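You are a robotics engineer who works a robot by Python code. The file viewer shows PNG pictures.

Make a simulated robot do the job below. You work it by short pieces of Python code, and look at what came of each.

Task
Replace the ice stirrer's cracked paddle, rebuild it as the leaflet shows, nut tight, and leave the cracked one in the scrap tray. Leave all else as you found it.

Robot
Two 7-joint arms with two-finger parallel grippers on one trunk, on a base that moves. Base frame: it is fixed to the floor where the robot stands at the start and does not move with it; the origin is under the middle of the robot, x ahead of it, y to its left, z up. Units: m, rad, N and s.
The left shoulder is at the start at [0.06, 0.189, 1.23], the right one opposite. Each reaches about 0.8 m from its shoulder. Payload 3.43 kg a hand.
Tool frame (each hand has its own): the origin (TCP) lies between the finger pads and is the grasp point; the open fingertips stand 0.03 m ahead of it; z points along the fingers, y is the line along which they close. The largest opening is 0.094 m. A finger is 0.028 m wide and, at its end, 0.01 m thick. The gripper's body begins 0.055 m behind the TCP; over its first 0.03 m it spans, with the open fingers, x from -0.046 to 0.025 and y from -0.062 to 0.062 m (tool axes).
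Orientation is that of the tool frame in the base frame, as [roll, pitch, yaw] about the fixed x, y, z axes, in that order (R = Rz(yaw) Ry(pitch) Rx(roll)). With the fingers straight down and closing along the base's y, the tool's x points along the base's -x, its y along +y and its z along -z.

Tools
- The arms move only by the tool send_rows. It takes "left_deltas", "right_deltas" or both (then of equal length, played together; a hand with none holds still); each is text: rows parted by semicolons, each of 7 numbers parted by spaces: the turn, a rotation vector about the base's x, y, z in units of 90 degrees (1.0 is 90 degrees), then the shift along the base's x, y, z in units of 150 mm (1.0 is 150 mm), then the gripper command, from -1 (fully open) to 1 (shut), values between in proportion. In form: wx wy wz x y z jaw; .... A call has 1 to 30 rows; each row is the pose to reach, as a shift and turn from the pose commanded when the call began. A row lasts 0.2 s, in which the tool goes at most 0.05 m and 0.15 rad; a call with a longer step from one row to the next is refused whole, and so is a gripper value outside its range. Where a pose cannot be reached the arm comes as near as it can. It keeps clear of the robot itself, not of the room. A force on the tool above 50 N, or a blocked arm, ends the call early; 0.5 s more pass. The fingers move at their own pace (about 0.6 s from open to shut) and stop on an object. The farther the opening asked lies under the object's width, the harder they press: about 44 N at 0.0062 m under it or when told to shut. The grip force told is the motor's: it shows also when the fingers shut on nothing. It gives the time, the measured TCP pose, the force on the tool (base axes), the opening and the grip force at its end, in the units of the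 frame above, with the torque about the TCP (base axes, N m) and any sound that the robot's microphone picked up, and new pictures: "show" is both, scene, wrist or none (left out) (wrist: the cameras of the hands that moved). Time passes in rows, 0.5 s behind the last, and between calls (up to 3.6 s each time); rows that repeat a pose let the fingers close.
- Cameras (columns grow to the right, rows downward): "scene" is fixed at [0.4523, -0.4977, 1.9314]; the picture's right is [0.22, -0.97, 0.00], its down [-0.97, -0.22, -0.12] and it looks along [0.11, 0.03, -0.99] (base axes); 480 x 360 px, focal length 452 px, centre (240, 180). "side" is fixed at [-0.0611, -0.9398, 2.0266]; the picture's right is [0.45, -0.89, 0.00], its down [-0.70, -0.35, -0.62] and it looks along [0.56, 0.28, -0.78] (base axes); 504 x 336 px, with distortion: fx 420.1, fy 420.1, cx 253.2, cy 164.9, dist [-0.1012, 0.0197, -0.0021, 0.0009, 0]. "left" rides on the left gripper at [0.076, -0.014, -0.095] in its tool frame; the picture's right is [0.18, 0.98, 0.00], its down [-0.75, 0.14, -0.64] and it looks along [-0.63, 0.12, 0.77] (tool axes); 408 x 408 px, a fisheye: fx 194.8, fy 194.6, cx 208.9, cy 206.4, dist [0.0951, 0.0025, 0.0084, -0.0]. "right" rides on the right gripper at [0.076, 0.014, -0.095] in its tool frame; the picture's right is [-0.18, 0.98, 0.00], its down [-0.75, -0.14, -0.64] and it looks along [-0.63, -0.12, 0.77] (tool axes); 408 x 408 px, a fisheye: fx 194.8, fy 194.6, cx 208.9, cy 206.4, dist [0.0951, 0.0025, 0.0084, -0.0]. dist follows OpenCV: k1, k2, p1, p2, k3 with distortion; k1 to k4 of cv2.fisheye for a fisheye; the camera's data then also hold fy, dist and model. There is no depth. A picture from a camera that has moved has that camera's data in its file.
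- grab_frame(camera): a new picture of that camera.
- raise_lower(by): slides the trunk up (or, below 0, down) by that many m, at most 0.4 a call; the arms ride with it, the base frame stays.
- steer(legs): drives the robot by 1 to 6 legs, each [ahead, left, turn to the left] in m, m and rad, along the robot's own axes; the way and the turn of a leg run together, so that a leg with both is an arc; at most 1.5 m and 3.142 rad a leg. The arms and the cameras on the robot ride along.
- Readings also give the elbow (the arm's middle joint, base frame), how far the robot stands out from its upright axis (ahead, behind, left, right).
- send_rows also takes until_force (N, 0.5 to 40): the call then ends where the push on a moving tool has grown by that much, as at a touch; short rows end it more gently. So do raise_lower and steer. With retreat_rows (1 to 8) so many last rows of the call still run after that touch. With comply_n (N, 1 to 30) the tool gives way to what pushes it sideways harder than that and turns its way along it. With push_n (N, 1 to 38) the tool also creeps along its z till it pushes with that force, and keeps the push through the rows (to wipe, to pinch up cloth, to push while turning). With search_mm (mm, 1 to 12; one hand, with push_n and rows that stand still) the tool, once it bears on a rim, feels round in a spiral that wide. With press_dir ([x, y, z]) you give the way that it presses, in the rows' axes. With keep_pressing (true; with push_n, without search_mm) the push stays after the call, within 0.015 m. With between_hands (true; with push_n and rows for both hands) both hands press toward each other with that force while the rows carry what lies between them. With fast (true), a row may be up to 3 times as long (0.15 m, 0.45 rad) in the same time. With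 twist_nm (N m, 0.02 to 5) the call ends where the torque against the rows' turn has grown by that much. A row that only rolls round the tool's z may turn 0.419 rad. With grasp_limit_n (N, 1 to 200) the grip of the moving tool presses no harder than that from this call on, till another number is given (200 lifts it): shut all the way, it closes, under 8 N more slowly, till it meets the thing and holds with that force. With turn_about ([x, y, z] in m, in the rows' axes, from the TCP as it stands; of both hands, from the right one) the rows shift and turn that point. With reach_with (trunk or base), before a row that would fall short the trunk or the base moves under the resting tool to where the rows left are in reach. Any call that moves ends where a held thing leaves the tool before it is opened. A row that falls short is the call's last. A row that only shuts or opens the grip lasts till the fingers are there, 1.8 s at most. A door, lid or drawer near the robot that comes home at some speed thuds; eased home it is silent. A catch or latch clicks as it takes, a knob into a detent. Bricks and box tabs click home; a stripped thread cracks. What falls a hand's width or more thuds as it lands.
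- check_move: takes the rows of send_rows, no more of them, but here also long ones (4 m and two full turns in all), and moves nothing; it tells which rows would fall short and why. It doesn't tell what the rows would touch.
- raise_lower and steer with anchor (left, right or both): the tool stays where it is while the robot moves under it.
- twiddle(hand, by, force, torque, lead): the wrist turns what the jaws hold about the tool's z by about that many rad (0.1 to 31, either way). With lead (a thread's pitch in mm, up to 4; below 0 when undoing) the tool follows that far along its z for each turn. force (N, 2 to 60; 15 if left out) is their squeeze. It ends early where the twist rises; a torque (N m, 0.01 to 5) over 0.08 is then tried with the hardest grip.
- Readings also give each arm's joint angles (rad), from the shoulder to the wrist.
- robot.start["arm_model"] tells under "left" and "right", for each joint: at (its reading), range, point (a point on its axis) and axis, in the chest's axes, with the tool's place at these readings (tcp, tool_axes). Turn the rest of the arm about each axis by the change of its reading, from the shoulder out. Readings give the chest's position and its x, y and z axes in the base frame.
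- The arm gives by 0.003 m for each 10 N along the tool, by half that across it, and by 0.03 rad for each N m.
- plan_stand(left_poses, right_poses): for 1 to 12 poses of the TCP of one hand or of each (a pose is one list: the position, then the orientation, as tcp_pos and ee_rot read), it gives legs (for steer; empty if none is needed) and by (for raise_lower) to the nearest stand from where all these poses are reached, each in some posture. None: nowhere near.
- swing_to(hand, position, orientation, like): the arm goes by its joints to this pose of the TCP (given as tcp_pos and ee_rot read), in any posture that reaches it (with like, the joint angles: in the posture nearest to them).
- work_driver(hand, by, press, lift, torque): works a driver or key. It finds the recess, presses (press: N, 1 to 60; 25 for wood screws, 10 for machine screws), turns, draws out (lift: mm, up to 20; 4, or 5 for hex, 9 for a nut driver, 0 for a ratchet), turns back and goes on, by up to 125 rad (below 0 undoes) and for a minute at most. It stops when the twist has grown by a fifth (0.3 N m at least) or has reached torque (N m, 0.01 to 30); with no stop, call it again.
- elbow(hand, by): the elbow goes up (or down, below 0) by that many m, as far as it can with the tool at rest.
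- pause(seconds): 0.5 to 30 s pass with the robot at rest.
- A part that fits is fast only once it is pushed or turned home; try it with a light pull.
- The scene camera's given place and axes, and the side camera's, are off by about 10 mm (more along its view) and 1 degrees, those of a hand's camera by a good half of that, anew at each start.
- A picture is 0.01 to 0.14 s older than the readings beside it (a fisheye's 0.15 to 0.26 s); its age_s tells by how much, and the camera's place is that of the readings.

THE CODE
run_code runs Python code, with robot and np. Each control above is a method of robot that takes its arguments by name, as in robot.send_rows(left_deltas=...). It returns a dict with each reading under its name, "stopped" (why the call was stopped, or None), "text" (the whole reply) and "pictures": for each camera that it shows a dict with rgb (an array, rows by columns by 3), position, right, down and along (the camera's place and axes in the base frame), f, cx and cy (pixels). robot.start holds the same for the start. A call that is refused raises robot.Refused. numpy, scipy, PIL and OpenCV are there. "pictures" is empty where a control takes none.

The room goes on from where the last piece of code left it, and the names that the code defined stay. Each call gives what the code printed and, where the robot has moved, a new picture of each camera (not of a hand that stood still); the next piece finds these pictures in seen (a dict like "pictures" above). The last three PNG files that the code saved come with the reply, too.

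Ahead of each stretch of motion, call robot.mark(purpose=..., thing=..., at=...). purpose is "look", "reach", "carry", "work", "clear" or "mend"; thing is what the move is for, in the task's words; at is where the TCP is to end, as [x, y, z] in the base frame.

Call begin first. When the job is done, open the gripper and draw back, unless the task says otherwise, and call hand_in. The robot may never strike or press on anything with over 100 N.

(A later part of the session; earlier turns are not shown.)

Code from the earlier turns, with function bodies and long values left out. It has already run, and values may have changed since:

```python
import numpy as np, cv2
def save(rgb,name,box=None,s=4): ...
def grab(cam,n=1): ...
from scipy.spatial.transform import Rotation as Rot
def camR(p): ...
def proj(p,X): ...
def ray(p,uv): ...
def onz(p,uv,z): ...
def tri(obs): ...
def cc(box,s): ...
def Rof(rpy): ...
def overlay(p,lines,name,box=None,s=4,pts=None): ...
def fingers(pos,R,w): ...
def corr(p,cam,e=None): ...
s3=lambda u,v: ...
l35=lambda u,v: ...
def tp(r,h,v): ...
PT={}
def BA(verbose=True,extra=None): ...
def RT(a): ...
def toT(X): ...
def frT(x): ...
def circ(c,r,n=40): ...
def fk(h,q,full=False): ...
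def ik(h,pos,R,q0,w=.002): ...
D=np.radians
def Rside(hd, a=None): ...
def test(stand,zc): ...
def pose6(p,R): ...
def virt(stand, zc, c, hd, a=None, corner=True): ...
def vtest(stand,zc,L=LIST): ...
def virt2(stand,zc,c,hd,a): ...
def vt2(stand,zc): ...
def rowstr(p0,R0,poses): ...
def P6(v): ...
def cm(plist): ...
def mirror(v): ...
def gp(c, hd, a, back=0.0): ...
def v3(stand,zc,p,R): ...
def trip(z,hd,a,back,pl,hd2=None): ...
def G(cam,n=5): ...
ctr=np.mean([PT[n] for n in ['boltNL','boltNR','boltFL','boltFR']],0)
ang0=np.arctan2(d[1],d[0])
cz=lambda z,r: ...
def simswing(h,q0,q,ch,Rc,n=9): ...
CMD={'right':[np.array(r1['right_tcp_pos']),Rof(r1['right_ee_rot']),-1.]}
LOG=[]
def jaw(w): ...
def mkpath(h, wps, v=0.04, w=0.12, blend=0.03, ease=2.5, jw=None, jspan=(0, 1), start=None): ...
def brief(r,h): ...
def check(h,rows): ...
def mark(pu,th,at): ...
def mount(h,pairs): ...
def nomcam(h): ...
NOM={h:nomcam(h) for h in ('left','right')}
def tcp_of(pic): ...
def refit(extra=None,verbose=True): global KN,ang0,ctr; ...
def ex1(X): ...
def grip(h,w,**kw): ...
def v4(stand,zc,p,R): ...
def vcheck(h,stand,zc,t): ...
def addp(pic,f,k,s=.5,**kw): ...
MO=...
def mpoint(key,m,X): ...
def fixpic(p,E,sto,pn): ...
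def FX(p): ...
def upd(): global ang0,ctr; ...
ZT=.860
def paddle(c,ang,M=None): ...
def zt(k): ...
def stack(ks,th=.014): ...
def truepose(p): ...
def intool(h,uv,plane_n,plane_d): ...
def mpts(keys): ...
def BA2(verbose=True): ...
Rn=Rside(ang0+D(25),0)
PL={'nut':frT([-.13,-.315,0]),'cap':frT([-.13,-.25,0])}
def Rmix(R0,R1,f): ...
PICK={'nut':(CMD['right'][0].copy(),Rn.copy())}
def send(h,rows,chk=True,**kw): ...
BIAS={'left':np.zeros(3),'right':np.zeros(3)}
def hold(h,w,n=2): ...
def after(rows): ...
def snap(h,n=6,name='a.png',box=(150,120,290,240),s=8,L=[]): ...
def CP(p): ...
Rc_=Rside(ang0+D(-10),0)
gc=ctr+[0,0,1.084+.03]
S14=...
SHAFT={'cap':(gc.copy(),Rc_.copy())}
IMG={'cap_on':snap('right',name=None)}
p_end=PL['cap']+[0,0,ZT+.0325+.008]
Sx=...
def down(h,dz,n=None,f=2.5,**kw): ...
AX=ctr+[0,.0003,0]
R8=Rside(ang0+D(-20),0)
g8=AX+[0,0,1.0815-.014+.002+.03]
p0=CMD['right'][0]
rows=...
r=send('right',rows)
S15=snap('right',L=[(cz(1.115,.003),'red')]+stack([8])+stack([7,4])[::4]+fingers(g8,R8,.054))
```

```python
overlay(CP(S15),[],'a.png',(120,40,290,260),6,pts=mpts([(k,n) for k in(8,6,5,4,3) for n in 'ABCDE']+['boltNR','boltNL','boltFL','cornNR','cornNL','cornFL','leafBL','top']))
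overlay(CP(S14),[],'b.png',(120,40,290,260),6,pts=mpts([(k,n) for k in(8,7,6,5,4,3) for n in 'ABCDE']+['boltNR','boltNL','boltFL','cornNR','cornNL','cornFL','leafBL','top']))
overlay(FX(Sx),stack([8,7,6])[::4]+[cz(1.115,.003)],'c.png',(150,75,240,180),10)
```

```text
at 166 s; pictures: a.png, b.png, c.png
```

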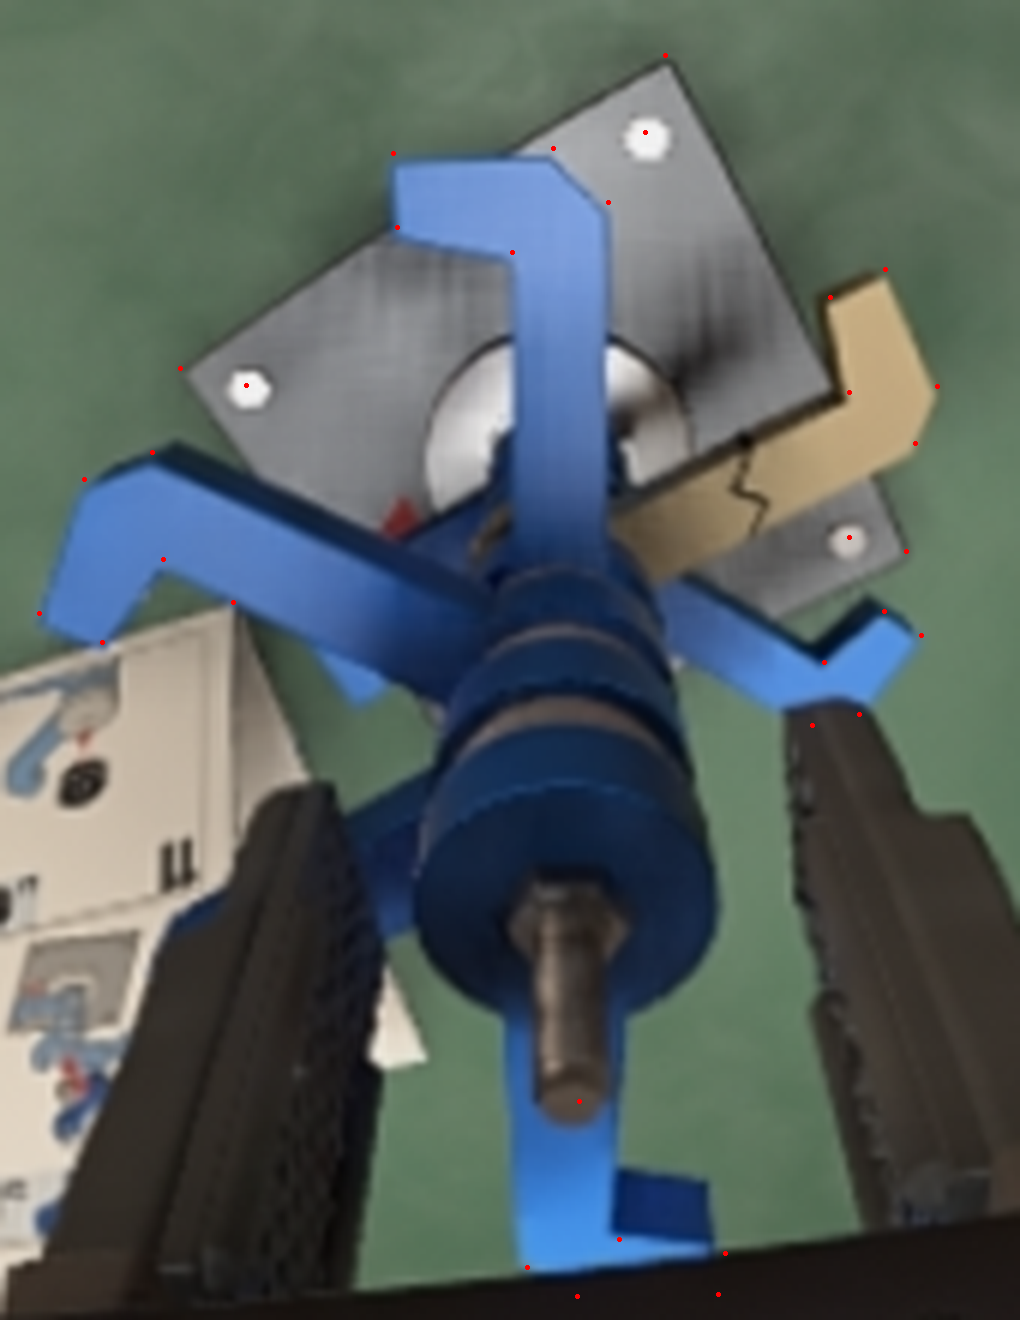

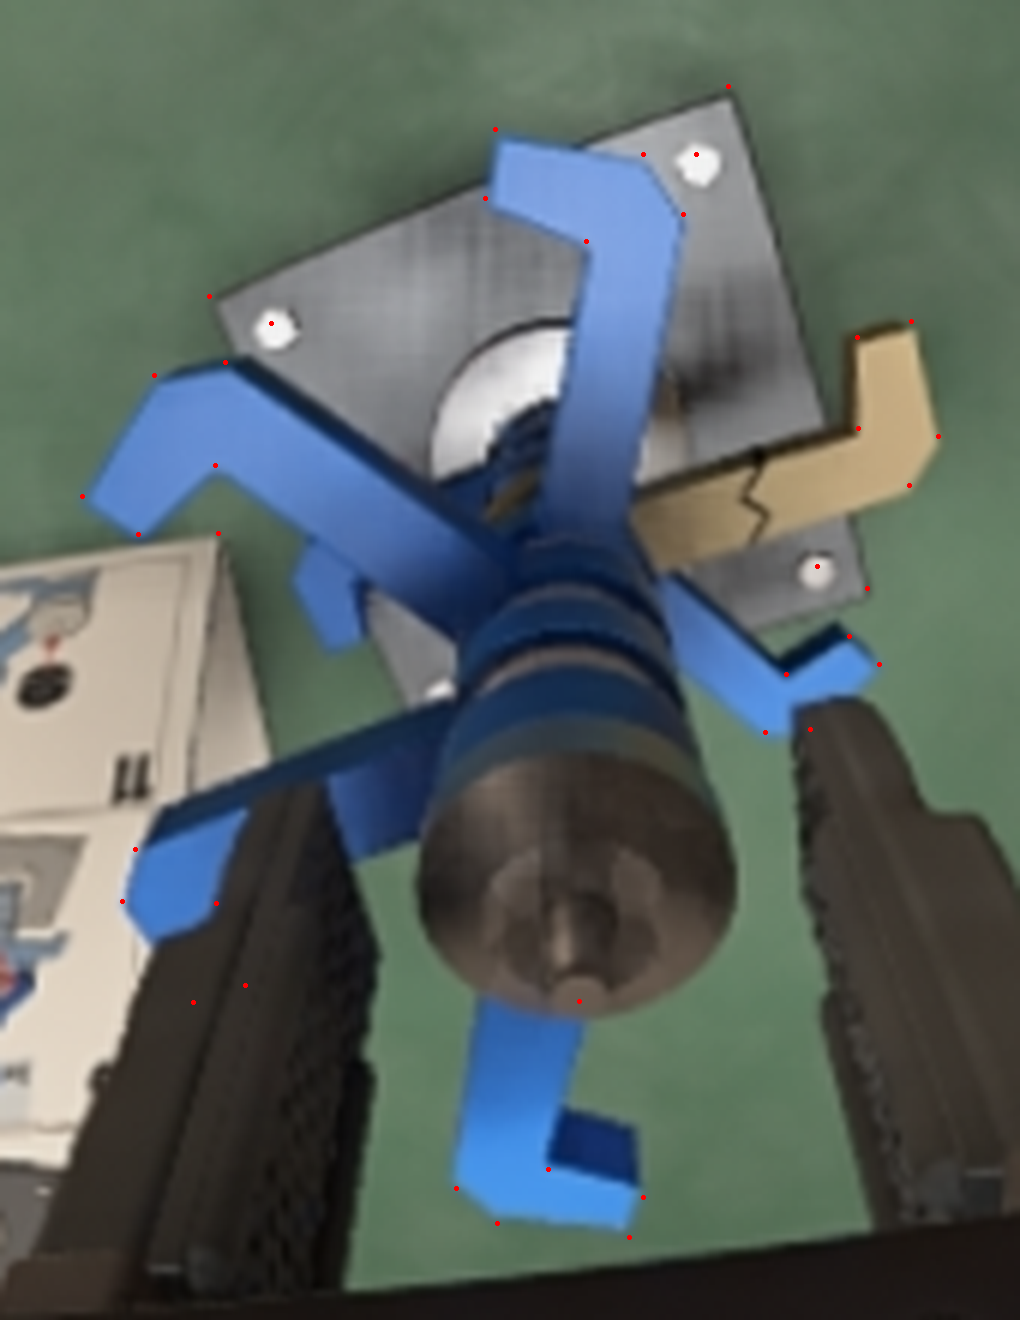

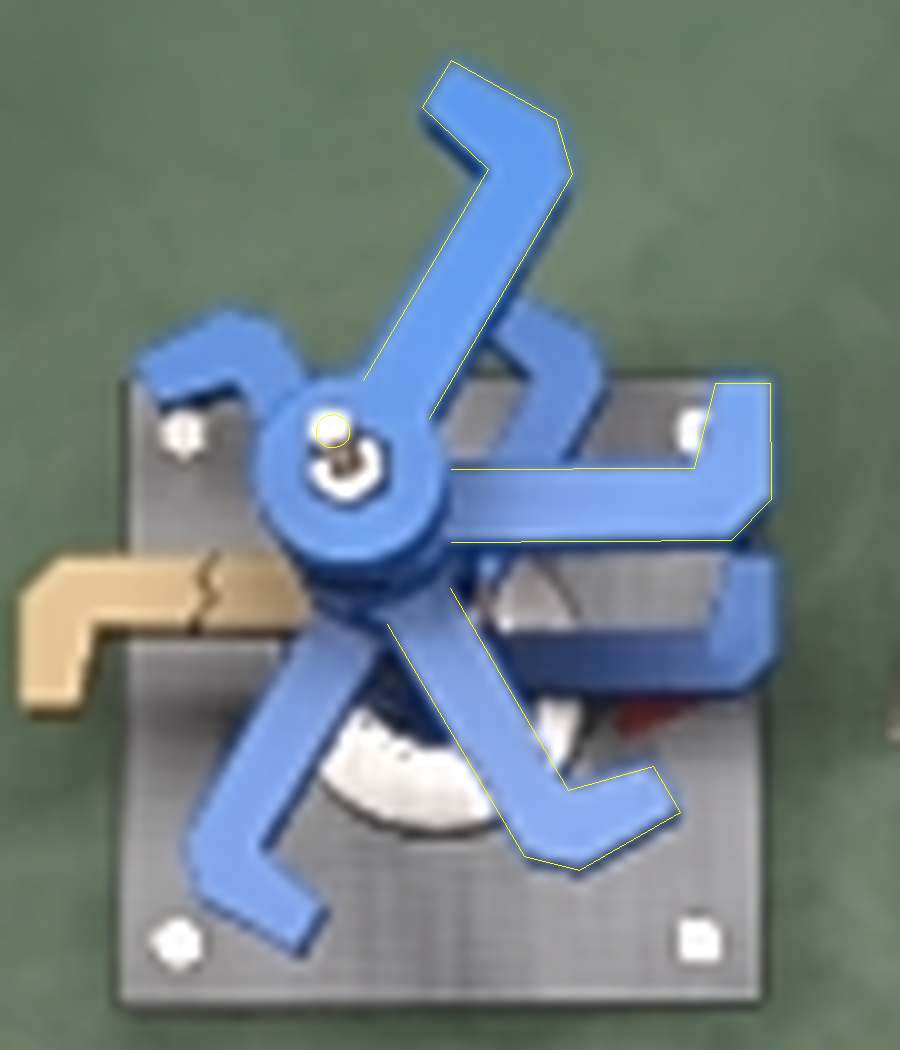

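```python
j_=cc((120,40),6)
addp(S15,j_,5,.4,A=(515,262),B=(398,236),C=(395,164),D=(553,158),E=(610,213))
addp(S15,j_,6,.4,A=(165,569),B=(104,651),C=(43,622),D=(88,487),E=(153,461))
addp(S15,j_,4,.4,A=(848,400),B=(830,304),C=(886,276),D=(937,394),E=(915,450))
addp(S15,j_,3,.5,A=(823,666),B=(885,615),C=(922,640))
addp(S15,j_,8,.4,A=(611,1232),B=(716,1248))
for k,uv in [('boltNL',(647,139)),('boltNR',(249,389)),('boltFL',(847,541)),('cornNL',(668,62)),('cornNR',(185,373)),('cornFL',(907,555)),('leafBL',(236,607)),('leaf11nut',(82,782)),('leafBack',(428,1060))]: MO.append((k,S15,j_(*uv),.4))
addp(S14,j_,5,.4,A=(590,251),B=(490,207),C=(499,138),D=(647,163),E=(686,224))
addp(S14,j_,6,.4,A=(220,471),B=(143,541),C=(87,501),D=(160,381),E=(230,368))
addp(S14,j_,4,.4,A=(859,434),B=(858,342),C=(913,327),D=(939,441),E=(910,490))
addp(S14,j_,3,.5,A=(787,677),B=(850,639),C=(880,668))
addp(S14,j_,8,.4,A=(546,1160),B=(641,1188),C=(627,1230),D=(494,1215),E=(453,1181))
addp(S14,j_,7,.5,D=(124,900),E=(138,850))
for k,uv in [('boltNL',(698,164)),('boltNR',(275,329)),('boltFL',(817,572)),('cornNL',(731,94)),('cornNR',(215,302)),('cornFL',(869,593)),('leafBL',(222,538)),('leaf11nut',(44,686))]: MO.append((k,S14,j_(*uv),.4))
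MO+=[('stud',S14,cc((150,120),8)(533,691),.3),('stud',S15,cc((150,120),8)(527,830),.3),('stud',Sx,cc((150,75),10)(329,428),.4)]
PT['stud']=ctr+[0,0,1.115]
BA2(); print(PT['stud'])
for p in (S14,S15): print(truepose(p)[0]-p['cmd'][0], Rot.from_matrix(truepose(p)[1]@p['cmd'][1].T).as_rotvec())
overlay(FX(S15),[(cz(PT['stud'][2],.003),'red')]+stack([8])+stack([7,6])[1::2],'a.png',(150,120,290,240),8)
overlay(FX(S14),[(cz(PT['stud'][2],.003),'red'),(cz(1.094,.019),'lime'),(cz(zt(8),.019),'lime')]+stack([8,7])[3::4],'b.png',(150,120,290,240),8)
```

```text
(5, 'E') right 2 [-0.1356  1.0863]
(7, 'C') right 2 [ 1.1207 -0.9066]
boltNR right 2 [0.266  1.3061]
(6, 'B') right 2 [-1.8296 -0.1433]
(4, 'C') left 1 [-1.5292  0.3675]
(8, 'D') right 2 [1.0981 0.1006]
{'cx': '0.6288(0.6)', 'cy': '-0.3775(0.6)', 'ang': '0.2116(2.7)', 'zb': '0.8708(1.4)', 'zc': '0.8657(1.4)', 'hb': '0.0601(0.2)', 'hc': '0.0739(0.3)', 'z8': '1.0801(0.9)', 'pitch': '0.0252(0.1)', 'ztop': '1.1148(1.0)', 'Ax': '0.0632(0.2)', 'Ay': '0.0071(0.2)', 'Bx': '0.0675(0.3)', 'By': '0.0240(0.2)', 'Cx': '0.0781(0.3)', 'Cy': '0.0239(0.2)', 'Dx': '0.0781(0.3)', 'Dy': '0.0009(0.2)', 'Ex': '0.0703(0.3)', 'Ey': '-0.0070(0.2)', 'y1': '-0.0034(5.4)', 'y2': '-0.0000(10.0)', 'y3': '0.0053(4.2)', 'y4': '0.0087(3.2)', 'y5': '0.0011(3.1)', 'y6': '0.0026(3.1)', 'y7': '0.0043(3.5)', 'y8': '0.0029(3.5)'}
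{'scene': array([ 0.0025,  0.0014,  0.023 ,  0.01  , -0.0237, -0.0208]), 'side': array([-0.0001,  0.0038,  0.0069,  0.0014,  0.0014,  0.0051]), 'left': array([ 0.0069,  0.0003, -0.0052,  0.0017,  0.0126, -0.0074]), 'right': array([-0.0033, -0.0006,  0.0011, -0.0048,  0.0097,  0.0027])}
{0: array([ 0.0003,  0.0002,  0.0009, -0.    ,  0.0002, -0.0006]), 1: array([-0.002 , -0.0003,  0.0006,  0.0001, -0.0001,  0.001 ])}
table [0.3089 0.1654 0.8595] 128.9080101079297
[ 0.6292 -0.3772  1.1141]
[-0.0008 -0.0004  0.0012] [-0.0018  0.0031  0.0014]
[-0.0014  0.0005  0.0008] [-0.0043 -0.0014  0.0008]
at 166 s; pictures: a.png, b.png
```

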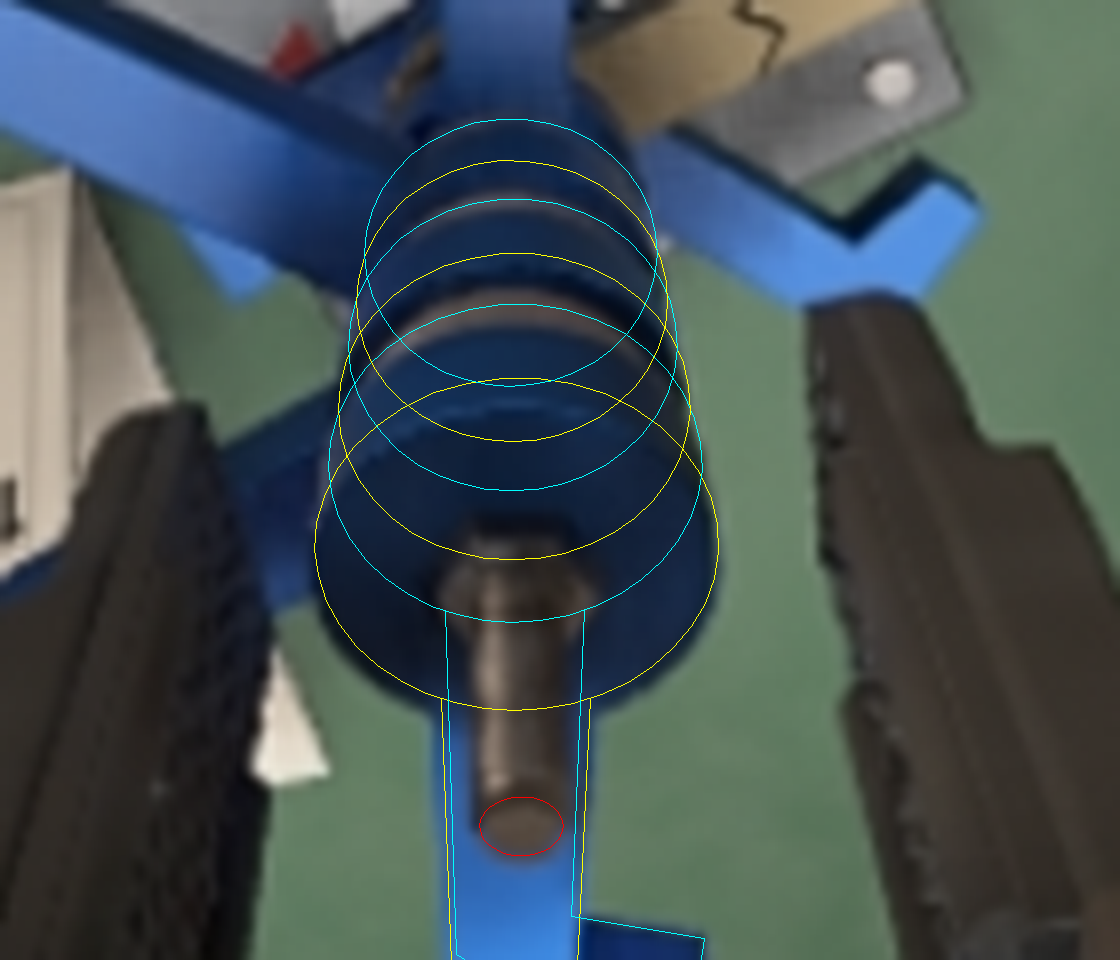

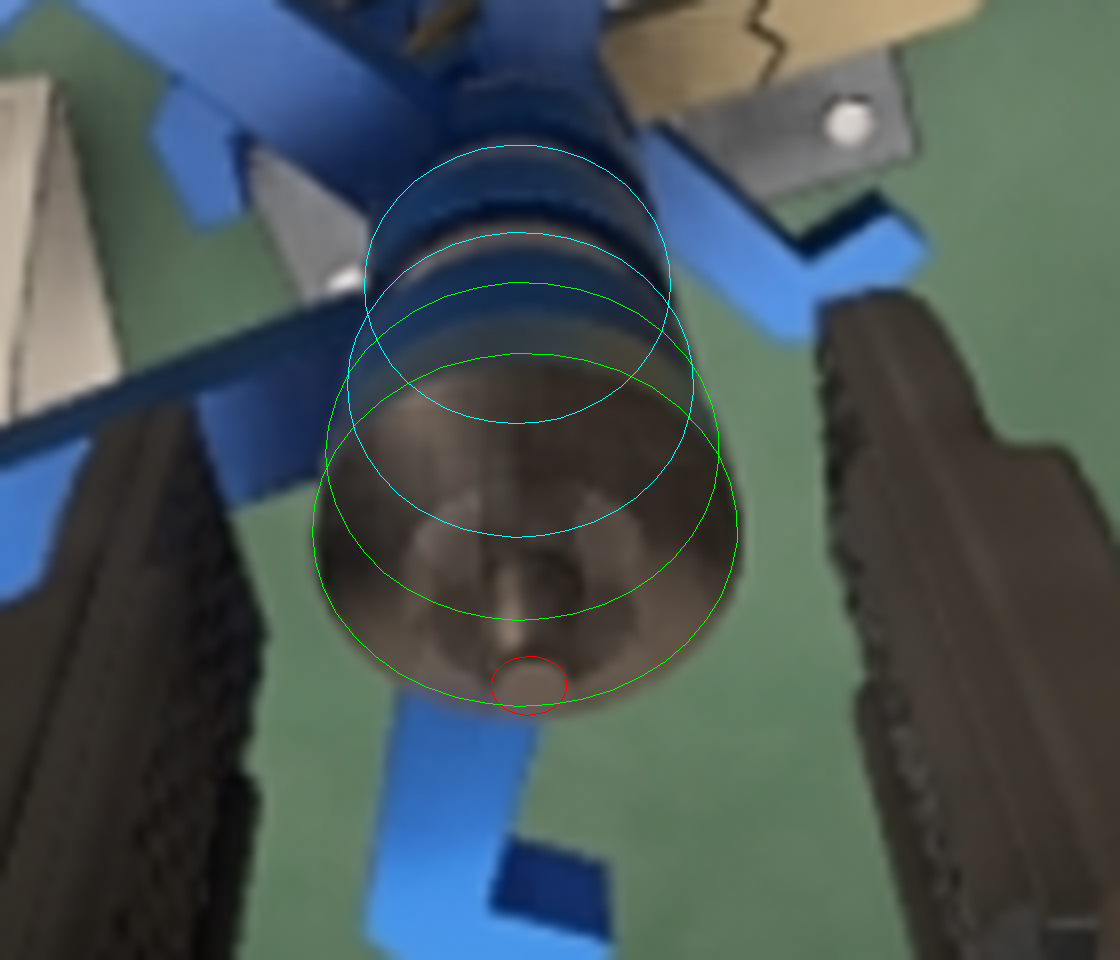

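```python
print(intool('right',cc((150,120),8)(520,567),[0,0,1],.018))
def dirv(deg): a=ang0+D(deg); return np.array([np.cos(a),np.sin(a),0])
def about(p,R,c,rv):
    Q=Rot.from_rotvec(rv).as_matrix(); return c+Q@(p-c),Q@R
g8b=g8-R8[:,1]*.0008
PL['p8']=frT([-.14,.16,0])
mark('carry','top paddle',PL['p8']+[0,0,ZT+.0325])
r=send('right',[(g8b,R8,jaw(.040)),(g8b,R8,jaw(.029)),(g8b,R8,jaw(.029)),(g8b,R8,jaw(.029))],chk=False)
IMG['p8_on']=snap('right',L=[(cz(1.114,.003),'red')]+stack([8]))
```

```text
[-0.0012 -0.0008  0.018 ]
right t 167.0 stop None | dpos [-2.3  0.7  0.6] drot [-0.     0.003  0.   ] F [-1.2, 1.4, -0.1] M [0.01, 0.01, 0.04] w 0.0341 43.1 q [-0.382, 0.66, 0.202, 1.637, 0.003, 0.642, 0.911] ch [0.1922, -0.528, 1.2989]
    ['left_mean force: [-0.32, -0.03, -0.32]', 'right_mean force: [-0.44, 0.89, 0.05]', "right joints allow a turn about the tool's z of: [2.094, -3.84]"]
cam-cmd [-1.7  0.   0.1] [ 0.0019  0.0006 -0.    ]
at 167 s; pictures: scene, right, side, a.png
```

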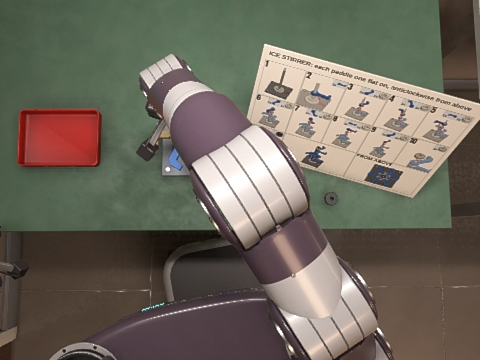

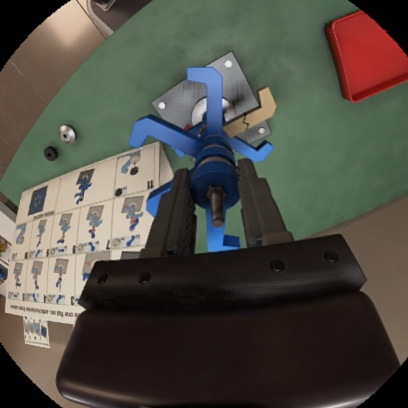

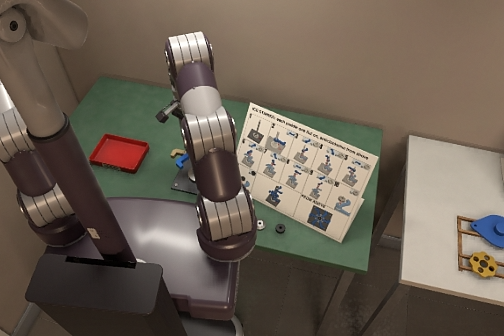

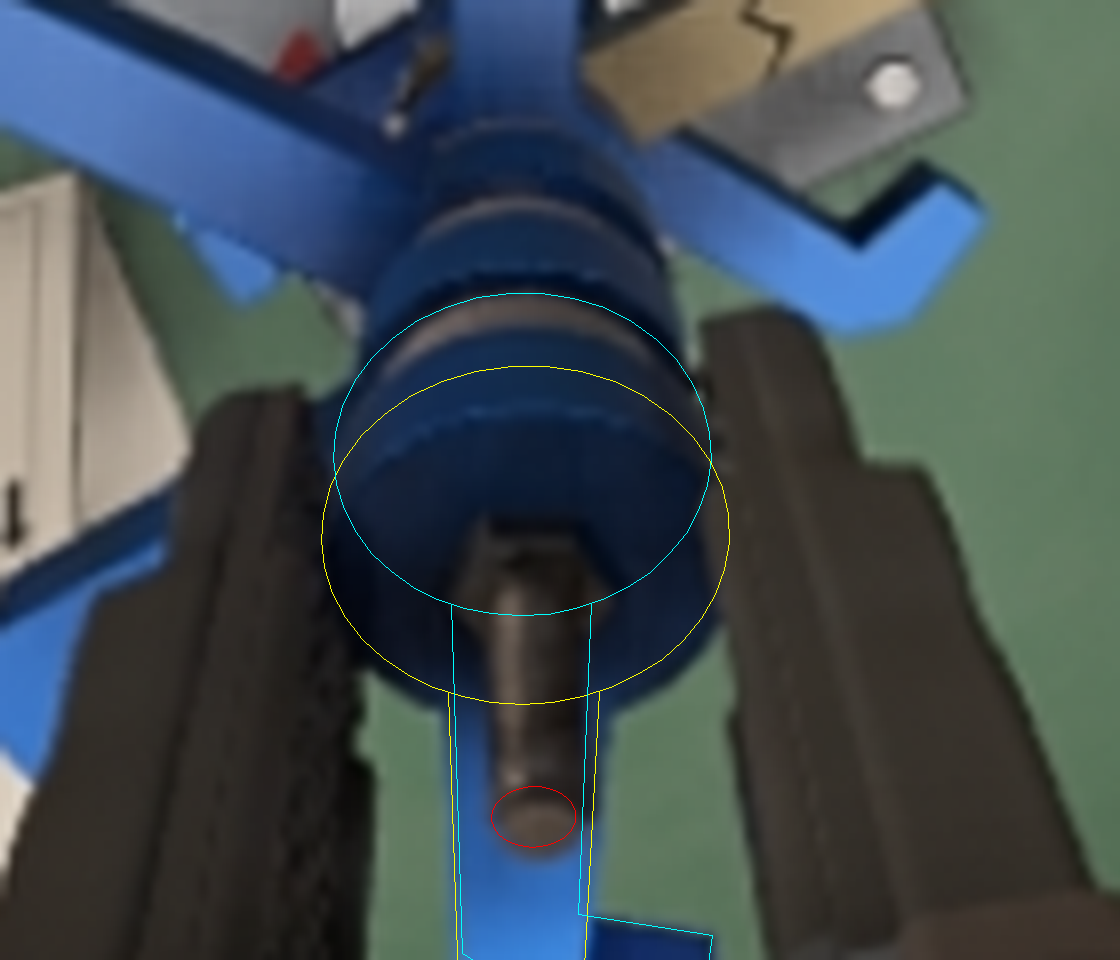

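```python
SHAFT['p8']=(g8b.copy(),R8.copy())
hubc=AX+[0,0,1.075]
pl_,Rl_=about(g8b,R8,hubc,np.cross(dirv(-30),[0,0,1])*D(2.7))
off=pl_-hubc
p_end=PL['p8']+[0,0,ZT+.007+.010]+off
rows=mkpath('right',[(pl_+[0,0,.006],Rl_,.006),(pl_+[0,0,.05],Rl_,.016),(pl_+[0,0,.075],Rl_,.025),(PL['p8']+[0,0,1.13]+off,Rl_),(p_end,Rl_)],blend=[.001,.001,.018,.06],ease=2); print(len(rows))
r=send('right',rows)
IMG['p8_air']=snap('right',box=(140,120,300,270),s=7)
save(G('side')['rgb'],'b.png',(125,110,235,215),9)
```

```text
18
right t 171.1 stop None | dpos [ 0.1 -2.7  0.9] drot [-0.002  0.006  0.   ] F [-0.2, 0.4, 0.4] M [0.02, 0.01, 0.01] w 0.0341 42.3 q [-0.885, 1.173, 0.302, 1.255, -0.108, 0.415, 1.515] ch [0.1916, -0.5279, 1.2978]
    ["right joints allow a turn about the tool's z of: [1.396, -4.538]"]
cam-cmd [-0.6 -2.5 -1.3] [ 0.0008  0.0055 -0.0014]
at 171 s; pictures: scene, right, side, a.png, b.png
```

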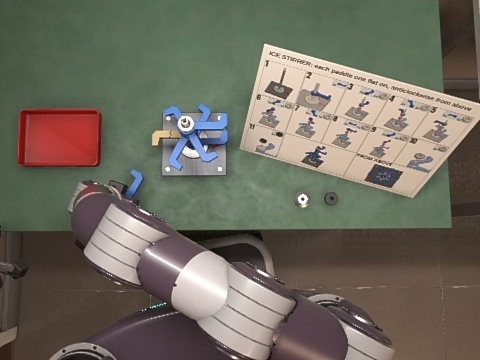

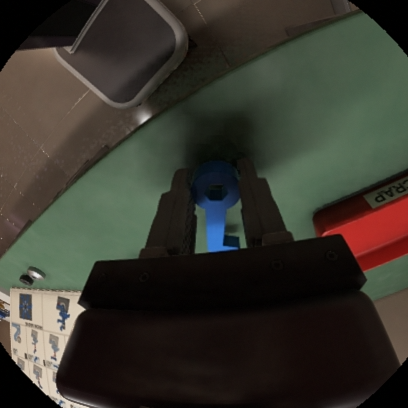

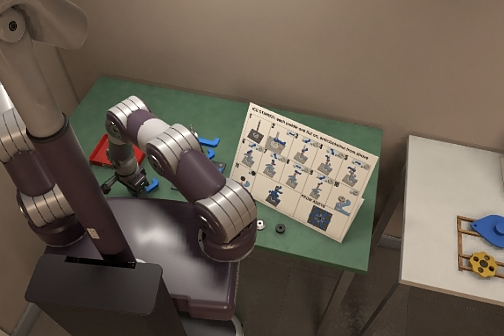

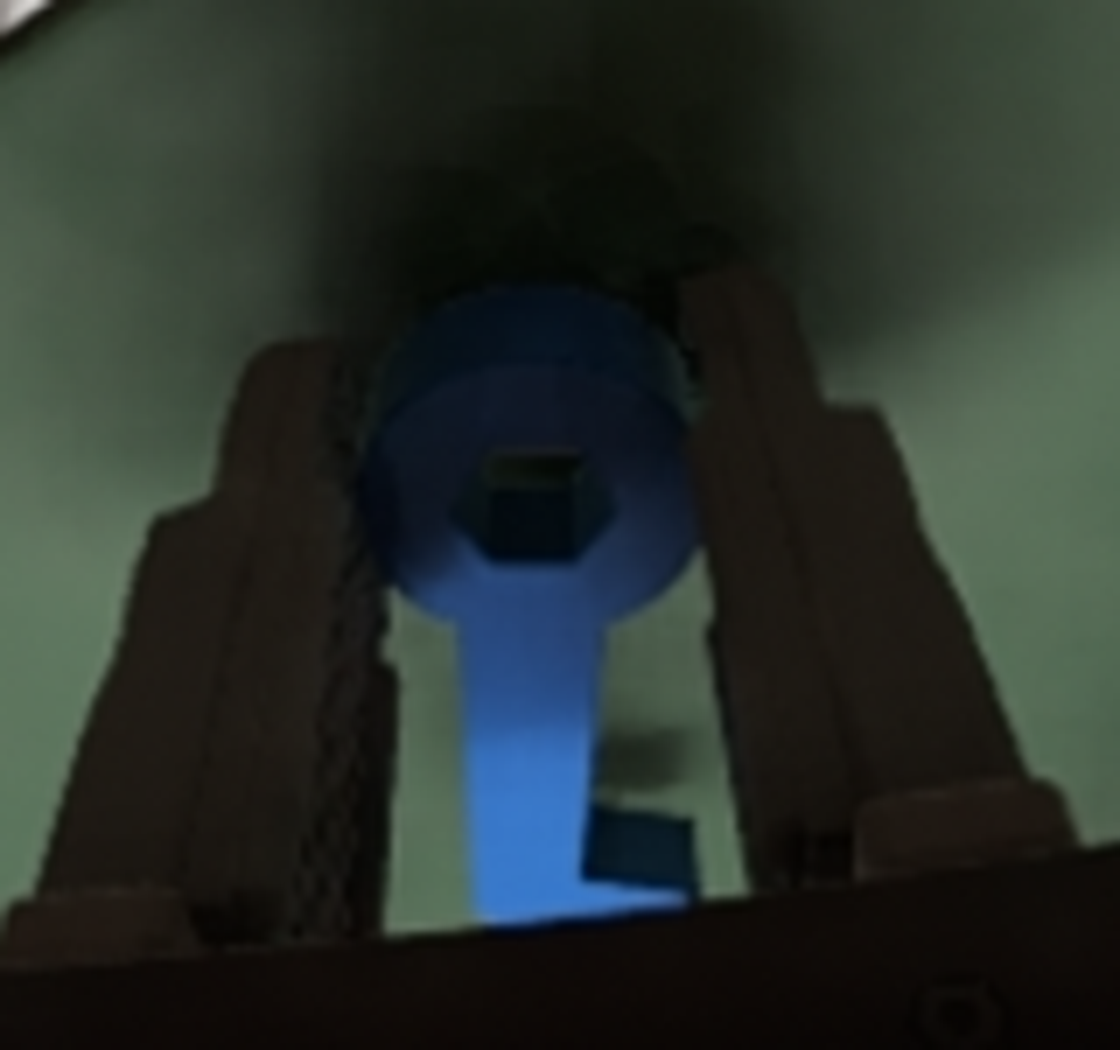

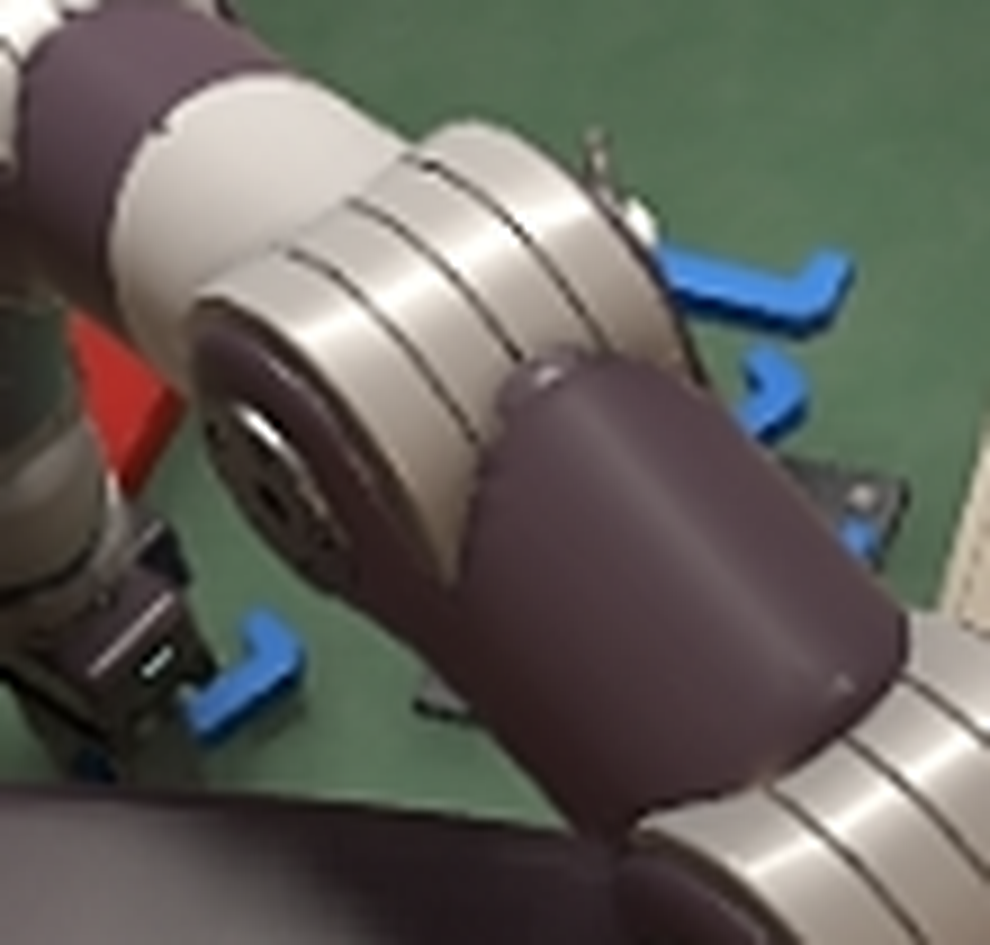

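```python
r=down('right',.014)
PICK['p8']=(CMD['right'][0].copy(),CMD['right'][1].copy()); print('hub bottom at',CMD['right'][0][2]-off[2]-.007)
assert r['stopped']
IMG['p8_touch']=snap('right',name=None)
mark('clear','top paddle',CMD['right'][0]+[0,0,.05])
r=send('right',hold('right',.052,1),chk=False)
IMG['p8_tab']=snap('right',name='b.png',box=(140,120,300,270),s=7)
AX=np.array([.6297,-.3772,0])
R7=Rside(ang0+D(80),0); g7=AX+[0,0,1.0435+.03]
mark('reach','seventh paddle and its spacer',g7)
p0,R0,_=CMD['right']
rows=mkpath('right',[(p0+[0,0,.06],R0,.03),(frT([-.13,.14,1.17]),Rmix(R0,R7,.45)),(AX+[0,0,1.175],R7),(g7,R7,.022)],blend=[.03,.07,.022],w=.14,jw=jaw(.054)); print(len(rows))
r=send('right',rows)
S16=snap('right',L=[(cz(1.114,.003),'red')]+stack([7])+stack([6,4])[::4]+fingers(g7,R7,.054),box=(140,40,300,260),s=6)
```

```text
right t 173.0 stop stopped in row 7 (right hand): the force on the tool changed by as much as was asked; the commanded pose now lies on the row's line, as far along as the tool got | dpos [ 0.  -1.4  1. ] drot [-0.002  0.006  0.   ] F [-0.2, 0.3, -0.8] M [0.02, 0.0, -0.03] w 0.0341 42.2 q [-0.887, 1.208, 0.298, 1.223, -0.108, 0.414, 1.518] ch [0.1916, -0.5279, 1.2978]
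    ["right joints allow a turn about the tool's z of: [1.396, -4.538]", "stopped in row 7 (right hand): the force on the tool changed by as much as was asked; the commanded pose now lies on the row's line, as far along as the tool got"]
STOPPED at [ 0.4571 -0.2509  0.8915] off line 0.0013004996718766844
hub bottom at 0.8600318982577755
cam-cmd [-1.1 -0.9 -1. ] [-0.001   0.0034 -0.0009]
right t 173.8 stop None | dpos [ 0.  -1.6  1.1] drot [0.    0.004 0.   ] F [0.0, -0.4, 1.2] M [-0.02, 0.01, -0.01] w 0.0522 0.2 q [-0.887, 1.206, 0.3, 1.227, -0.106, 0.412, 1.517] ch [0.1919, -0.5267, 1.299]
    ['left_mean force: [0.35, -0.02, -0.41]', 'right_mean force: [-0.14, -1.7, 1.42]', "right joints allow a turn about the tool's z of: [1.396, -4.538]"]
cam-cmd [-0.9 -1.1 -0.8] [-0.0019  0.0042 -0.0007]
22
right t 178.4 stop None | dpos [-1.  -1.5 -1.2] drot [ 0.    -0.001 -0.   ] F [0.6, 0.5, -0.7] M [0.0, -0.01, 0.02] w 0.0534 0.1 q [-0.38, 0.677, 0.3, 1.569, 0.002, 0.593, -0.831] ch [0.1917, -0.5281, 1.2985]
    ["right joints allow a turn about the tool's z of: [3.84, -2.094]"]
cam-cmd [-3.7 -1.4 -1.1] [-0.0005  0.     -0.0011]
at 178 s; pictures: scene, right, side, b.png, a.png
```

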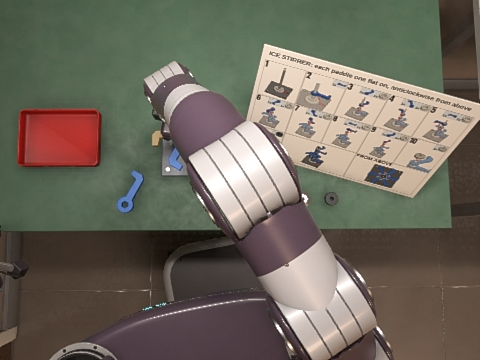

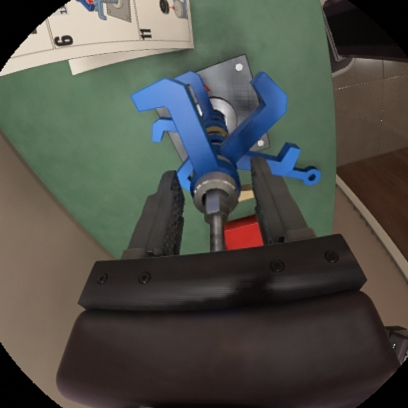

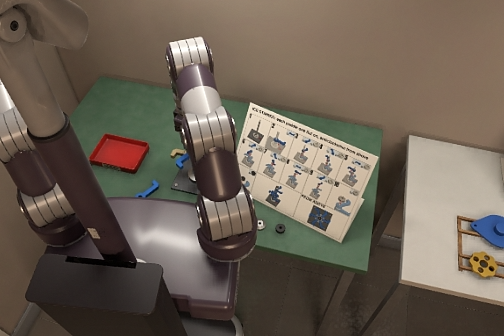

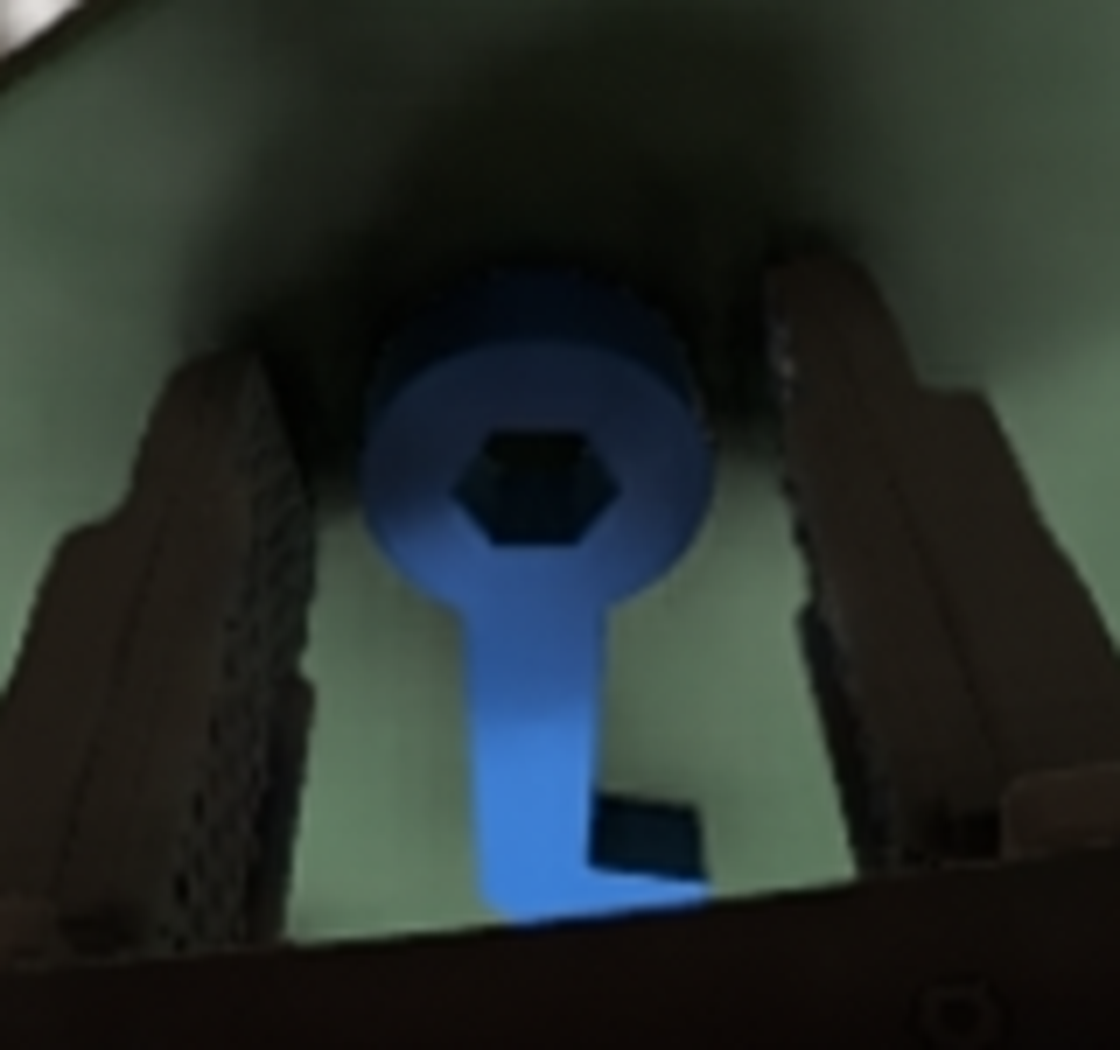

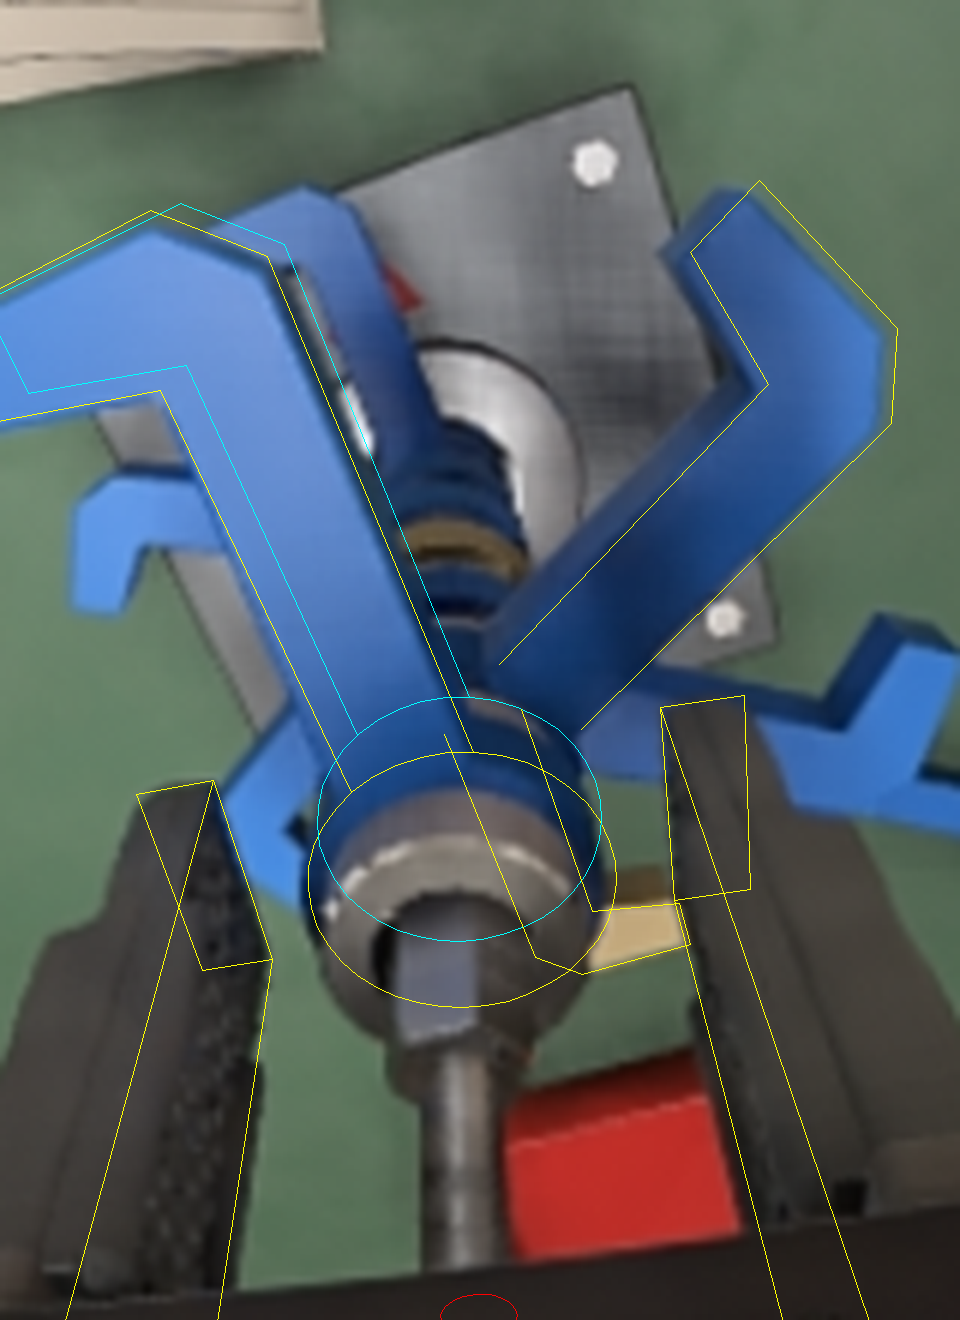

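```python
g7b=g7+[0,0,.0035]+dirv(80)*.0008
PL['p7']=frT([-.125,-.125,0])
mark('carry','seventh paddle and its spacer',PL['p7']+[0,0,ZT+.033])
r=send('right',[(g7b,R7,jaw(.046)),(g7b,R7,jaw(.038)),(g7b,R7,jaw(.030)),(g7b,R7,jaw(.029)),(g7b,R7,jaw(.029))],chk=False)
IMG['p7_on']=snap('right',L=[(cz(1.058,.018),'yellow'),(cz(1.070,.015),'lime'),(cz(1.070,.008),'lime')],box=(170,140,270,255),s=10)
```

```text
right t 179.8 stop None | dpos [-2.5 -0.8 -0.5] drot [-0.003  0.002 -0.001] F [0.8, -0.3, 0.0] M [0.03, -0.01, 0.01] w 0.0345 38.9 q [-0.384, 0.674, 0.295, 1.566, -0.003, 0.611, -0.826] ch [0.1918, -0.5282, 1.2985]
    ['left_mean force: [-0.19, -0.11, -0.26]', 'right_mean force: [0.29, -0.35, 0.05]', "right joints allow a turn about the tool's z of: [3.84, -2.094]"]
cam-cmd [-2.9 -0.7 -0.2] [-0.0038  0.0018 -0.003 ]
at 180 s; pictures: scene, right, side, a.png
```

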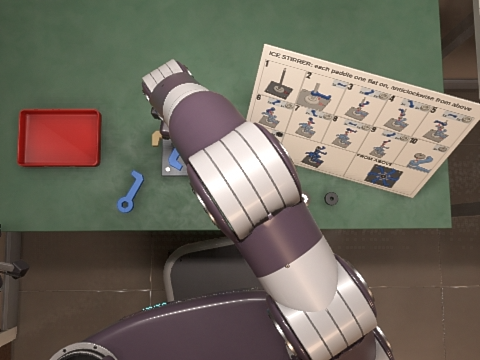

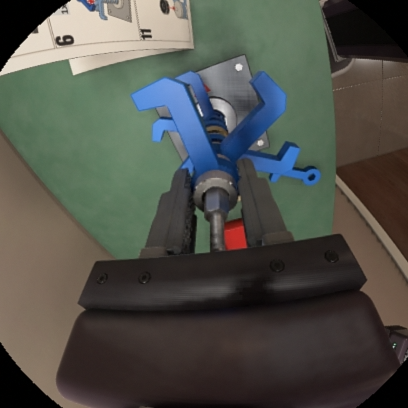

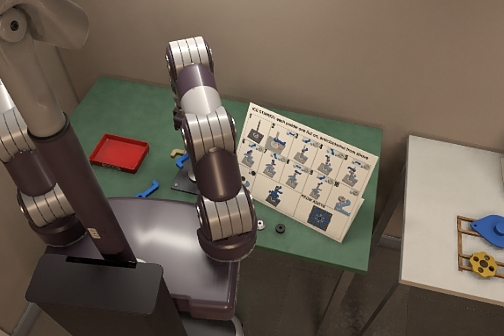

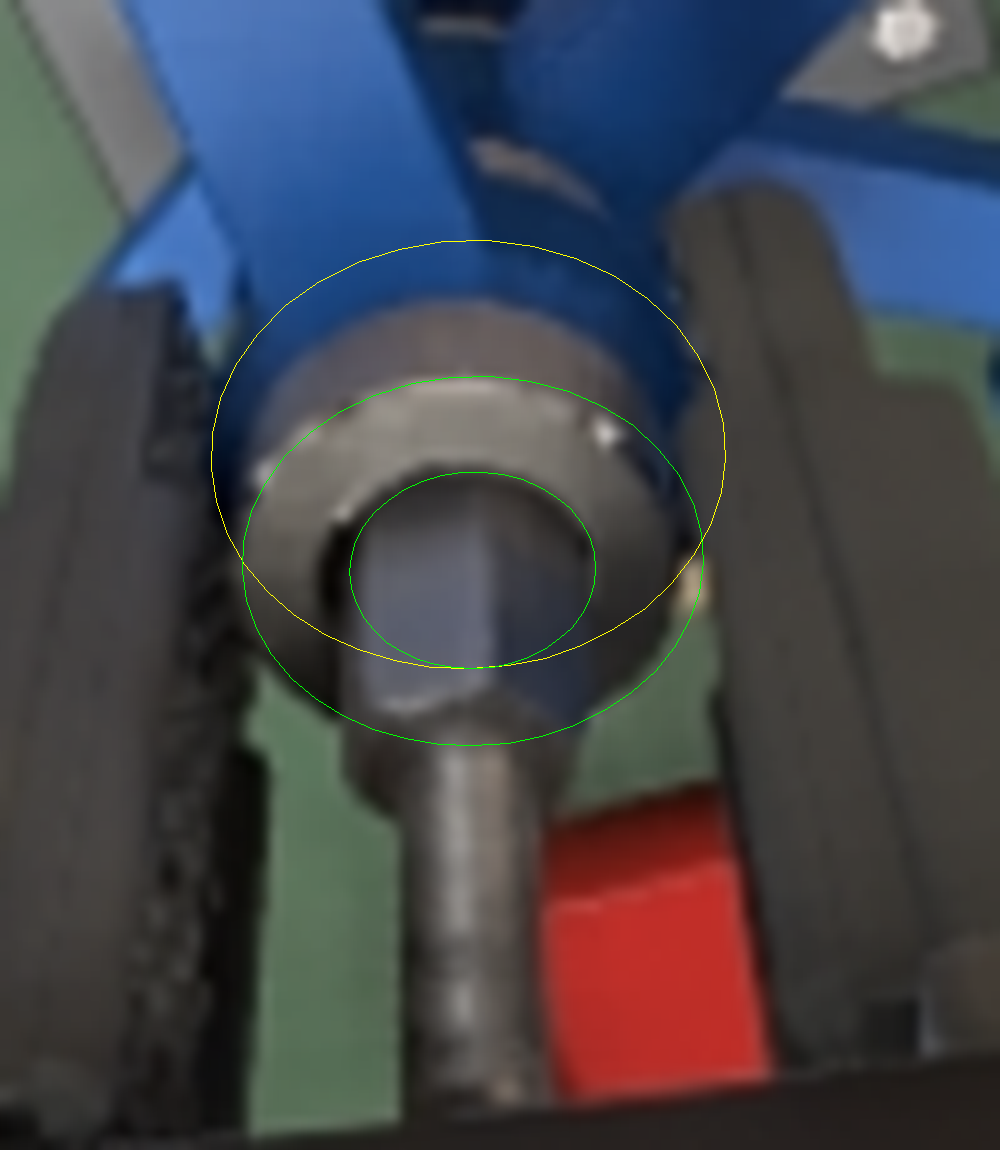

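```python
SHAFT['p7']=(g7b.copy(),R7.copy())
hubc=AX+[0,0,1.051]
pl_,Rl_=about(g7b,R7,hubc,np.cross(dirv(-90),[0,0,1])*D(1.5)); off=pl_-hubc
p_end=PL['p7']+[0,0,ZT+.007+.008]+off
rows=mkpath('right',[(pl_+[0,0,.006],Rl_,.006),(pl_+[0,0,.074],Rl_,.016),(pl_+[0,0,.098],Rl_,.02),(PL['p7']+[0,0,1.135]+off,Rl_,.028),(p_end,Rl_,.032)],blend=[.001,.001,.018,.05],ease=2.5); print(len(rows))
r=send('right',rows)
IMG['p7_air']=snap('right',box=(170,140,270,255),s=10)
save(G('scene')['rgb'],'b.png',(150,95,250,180),10)
```

```text
23
right t 184.8 stop None | dpos [-1.6 -2.4  0.5] drot [ 0.001 -0.001 -0.003] F [0.1, 0.3, -0.7] M [-0.01, -0.03, -0.01] w 0.0342 39.4 q [-0.257, 0.461, 1.323, 1.325, -0.543, 0.049, -0.412] ch [0.1922, -0.5285, 1.301]
    ["right joints allow a turn about the tool's z of: [3.84, -4.887]"]
cam-cmd [-4.1 -1.   0.8] [-0.0011 -0.003  -0.0027]
at 185 s; pictures: scene, right, side, a.png, b.png
```

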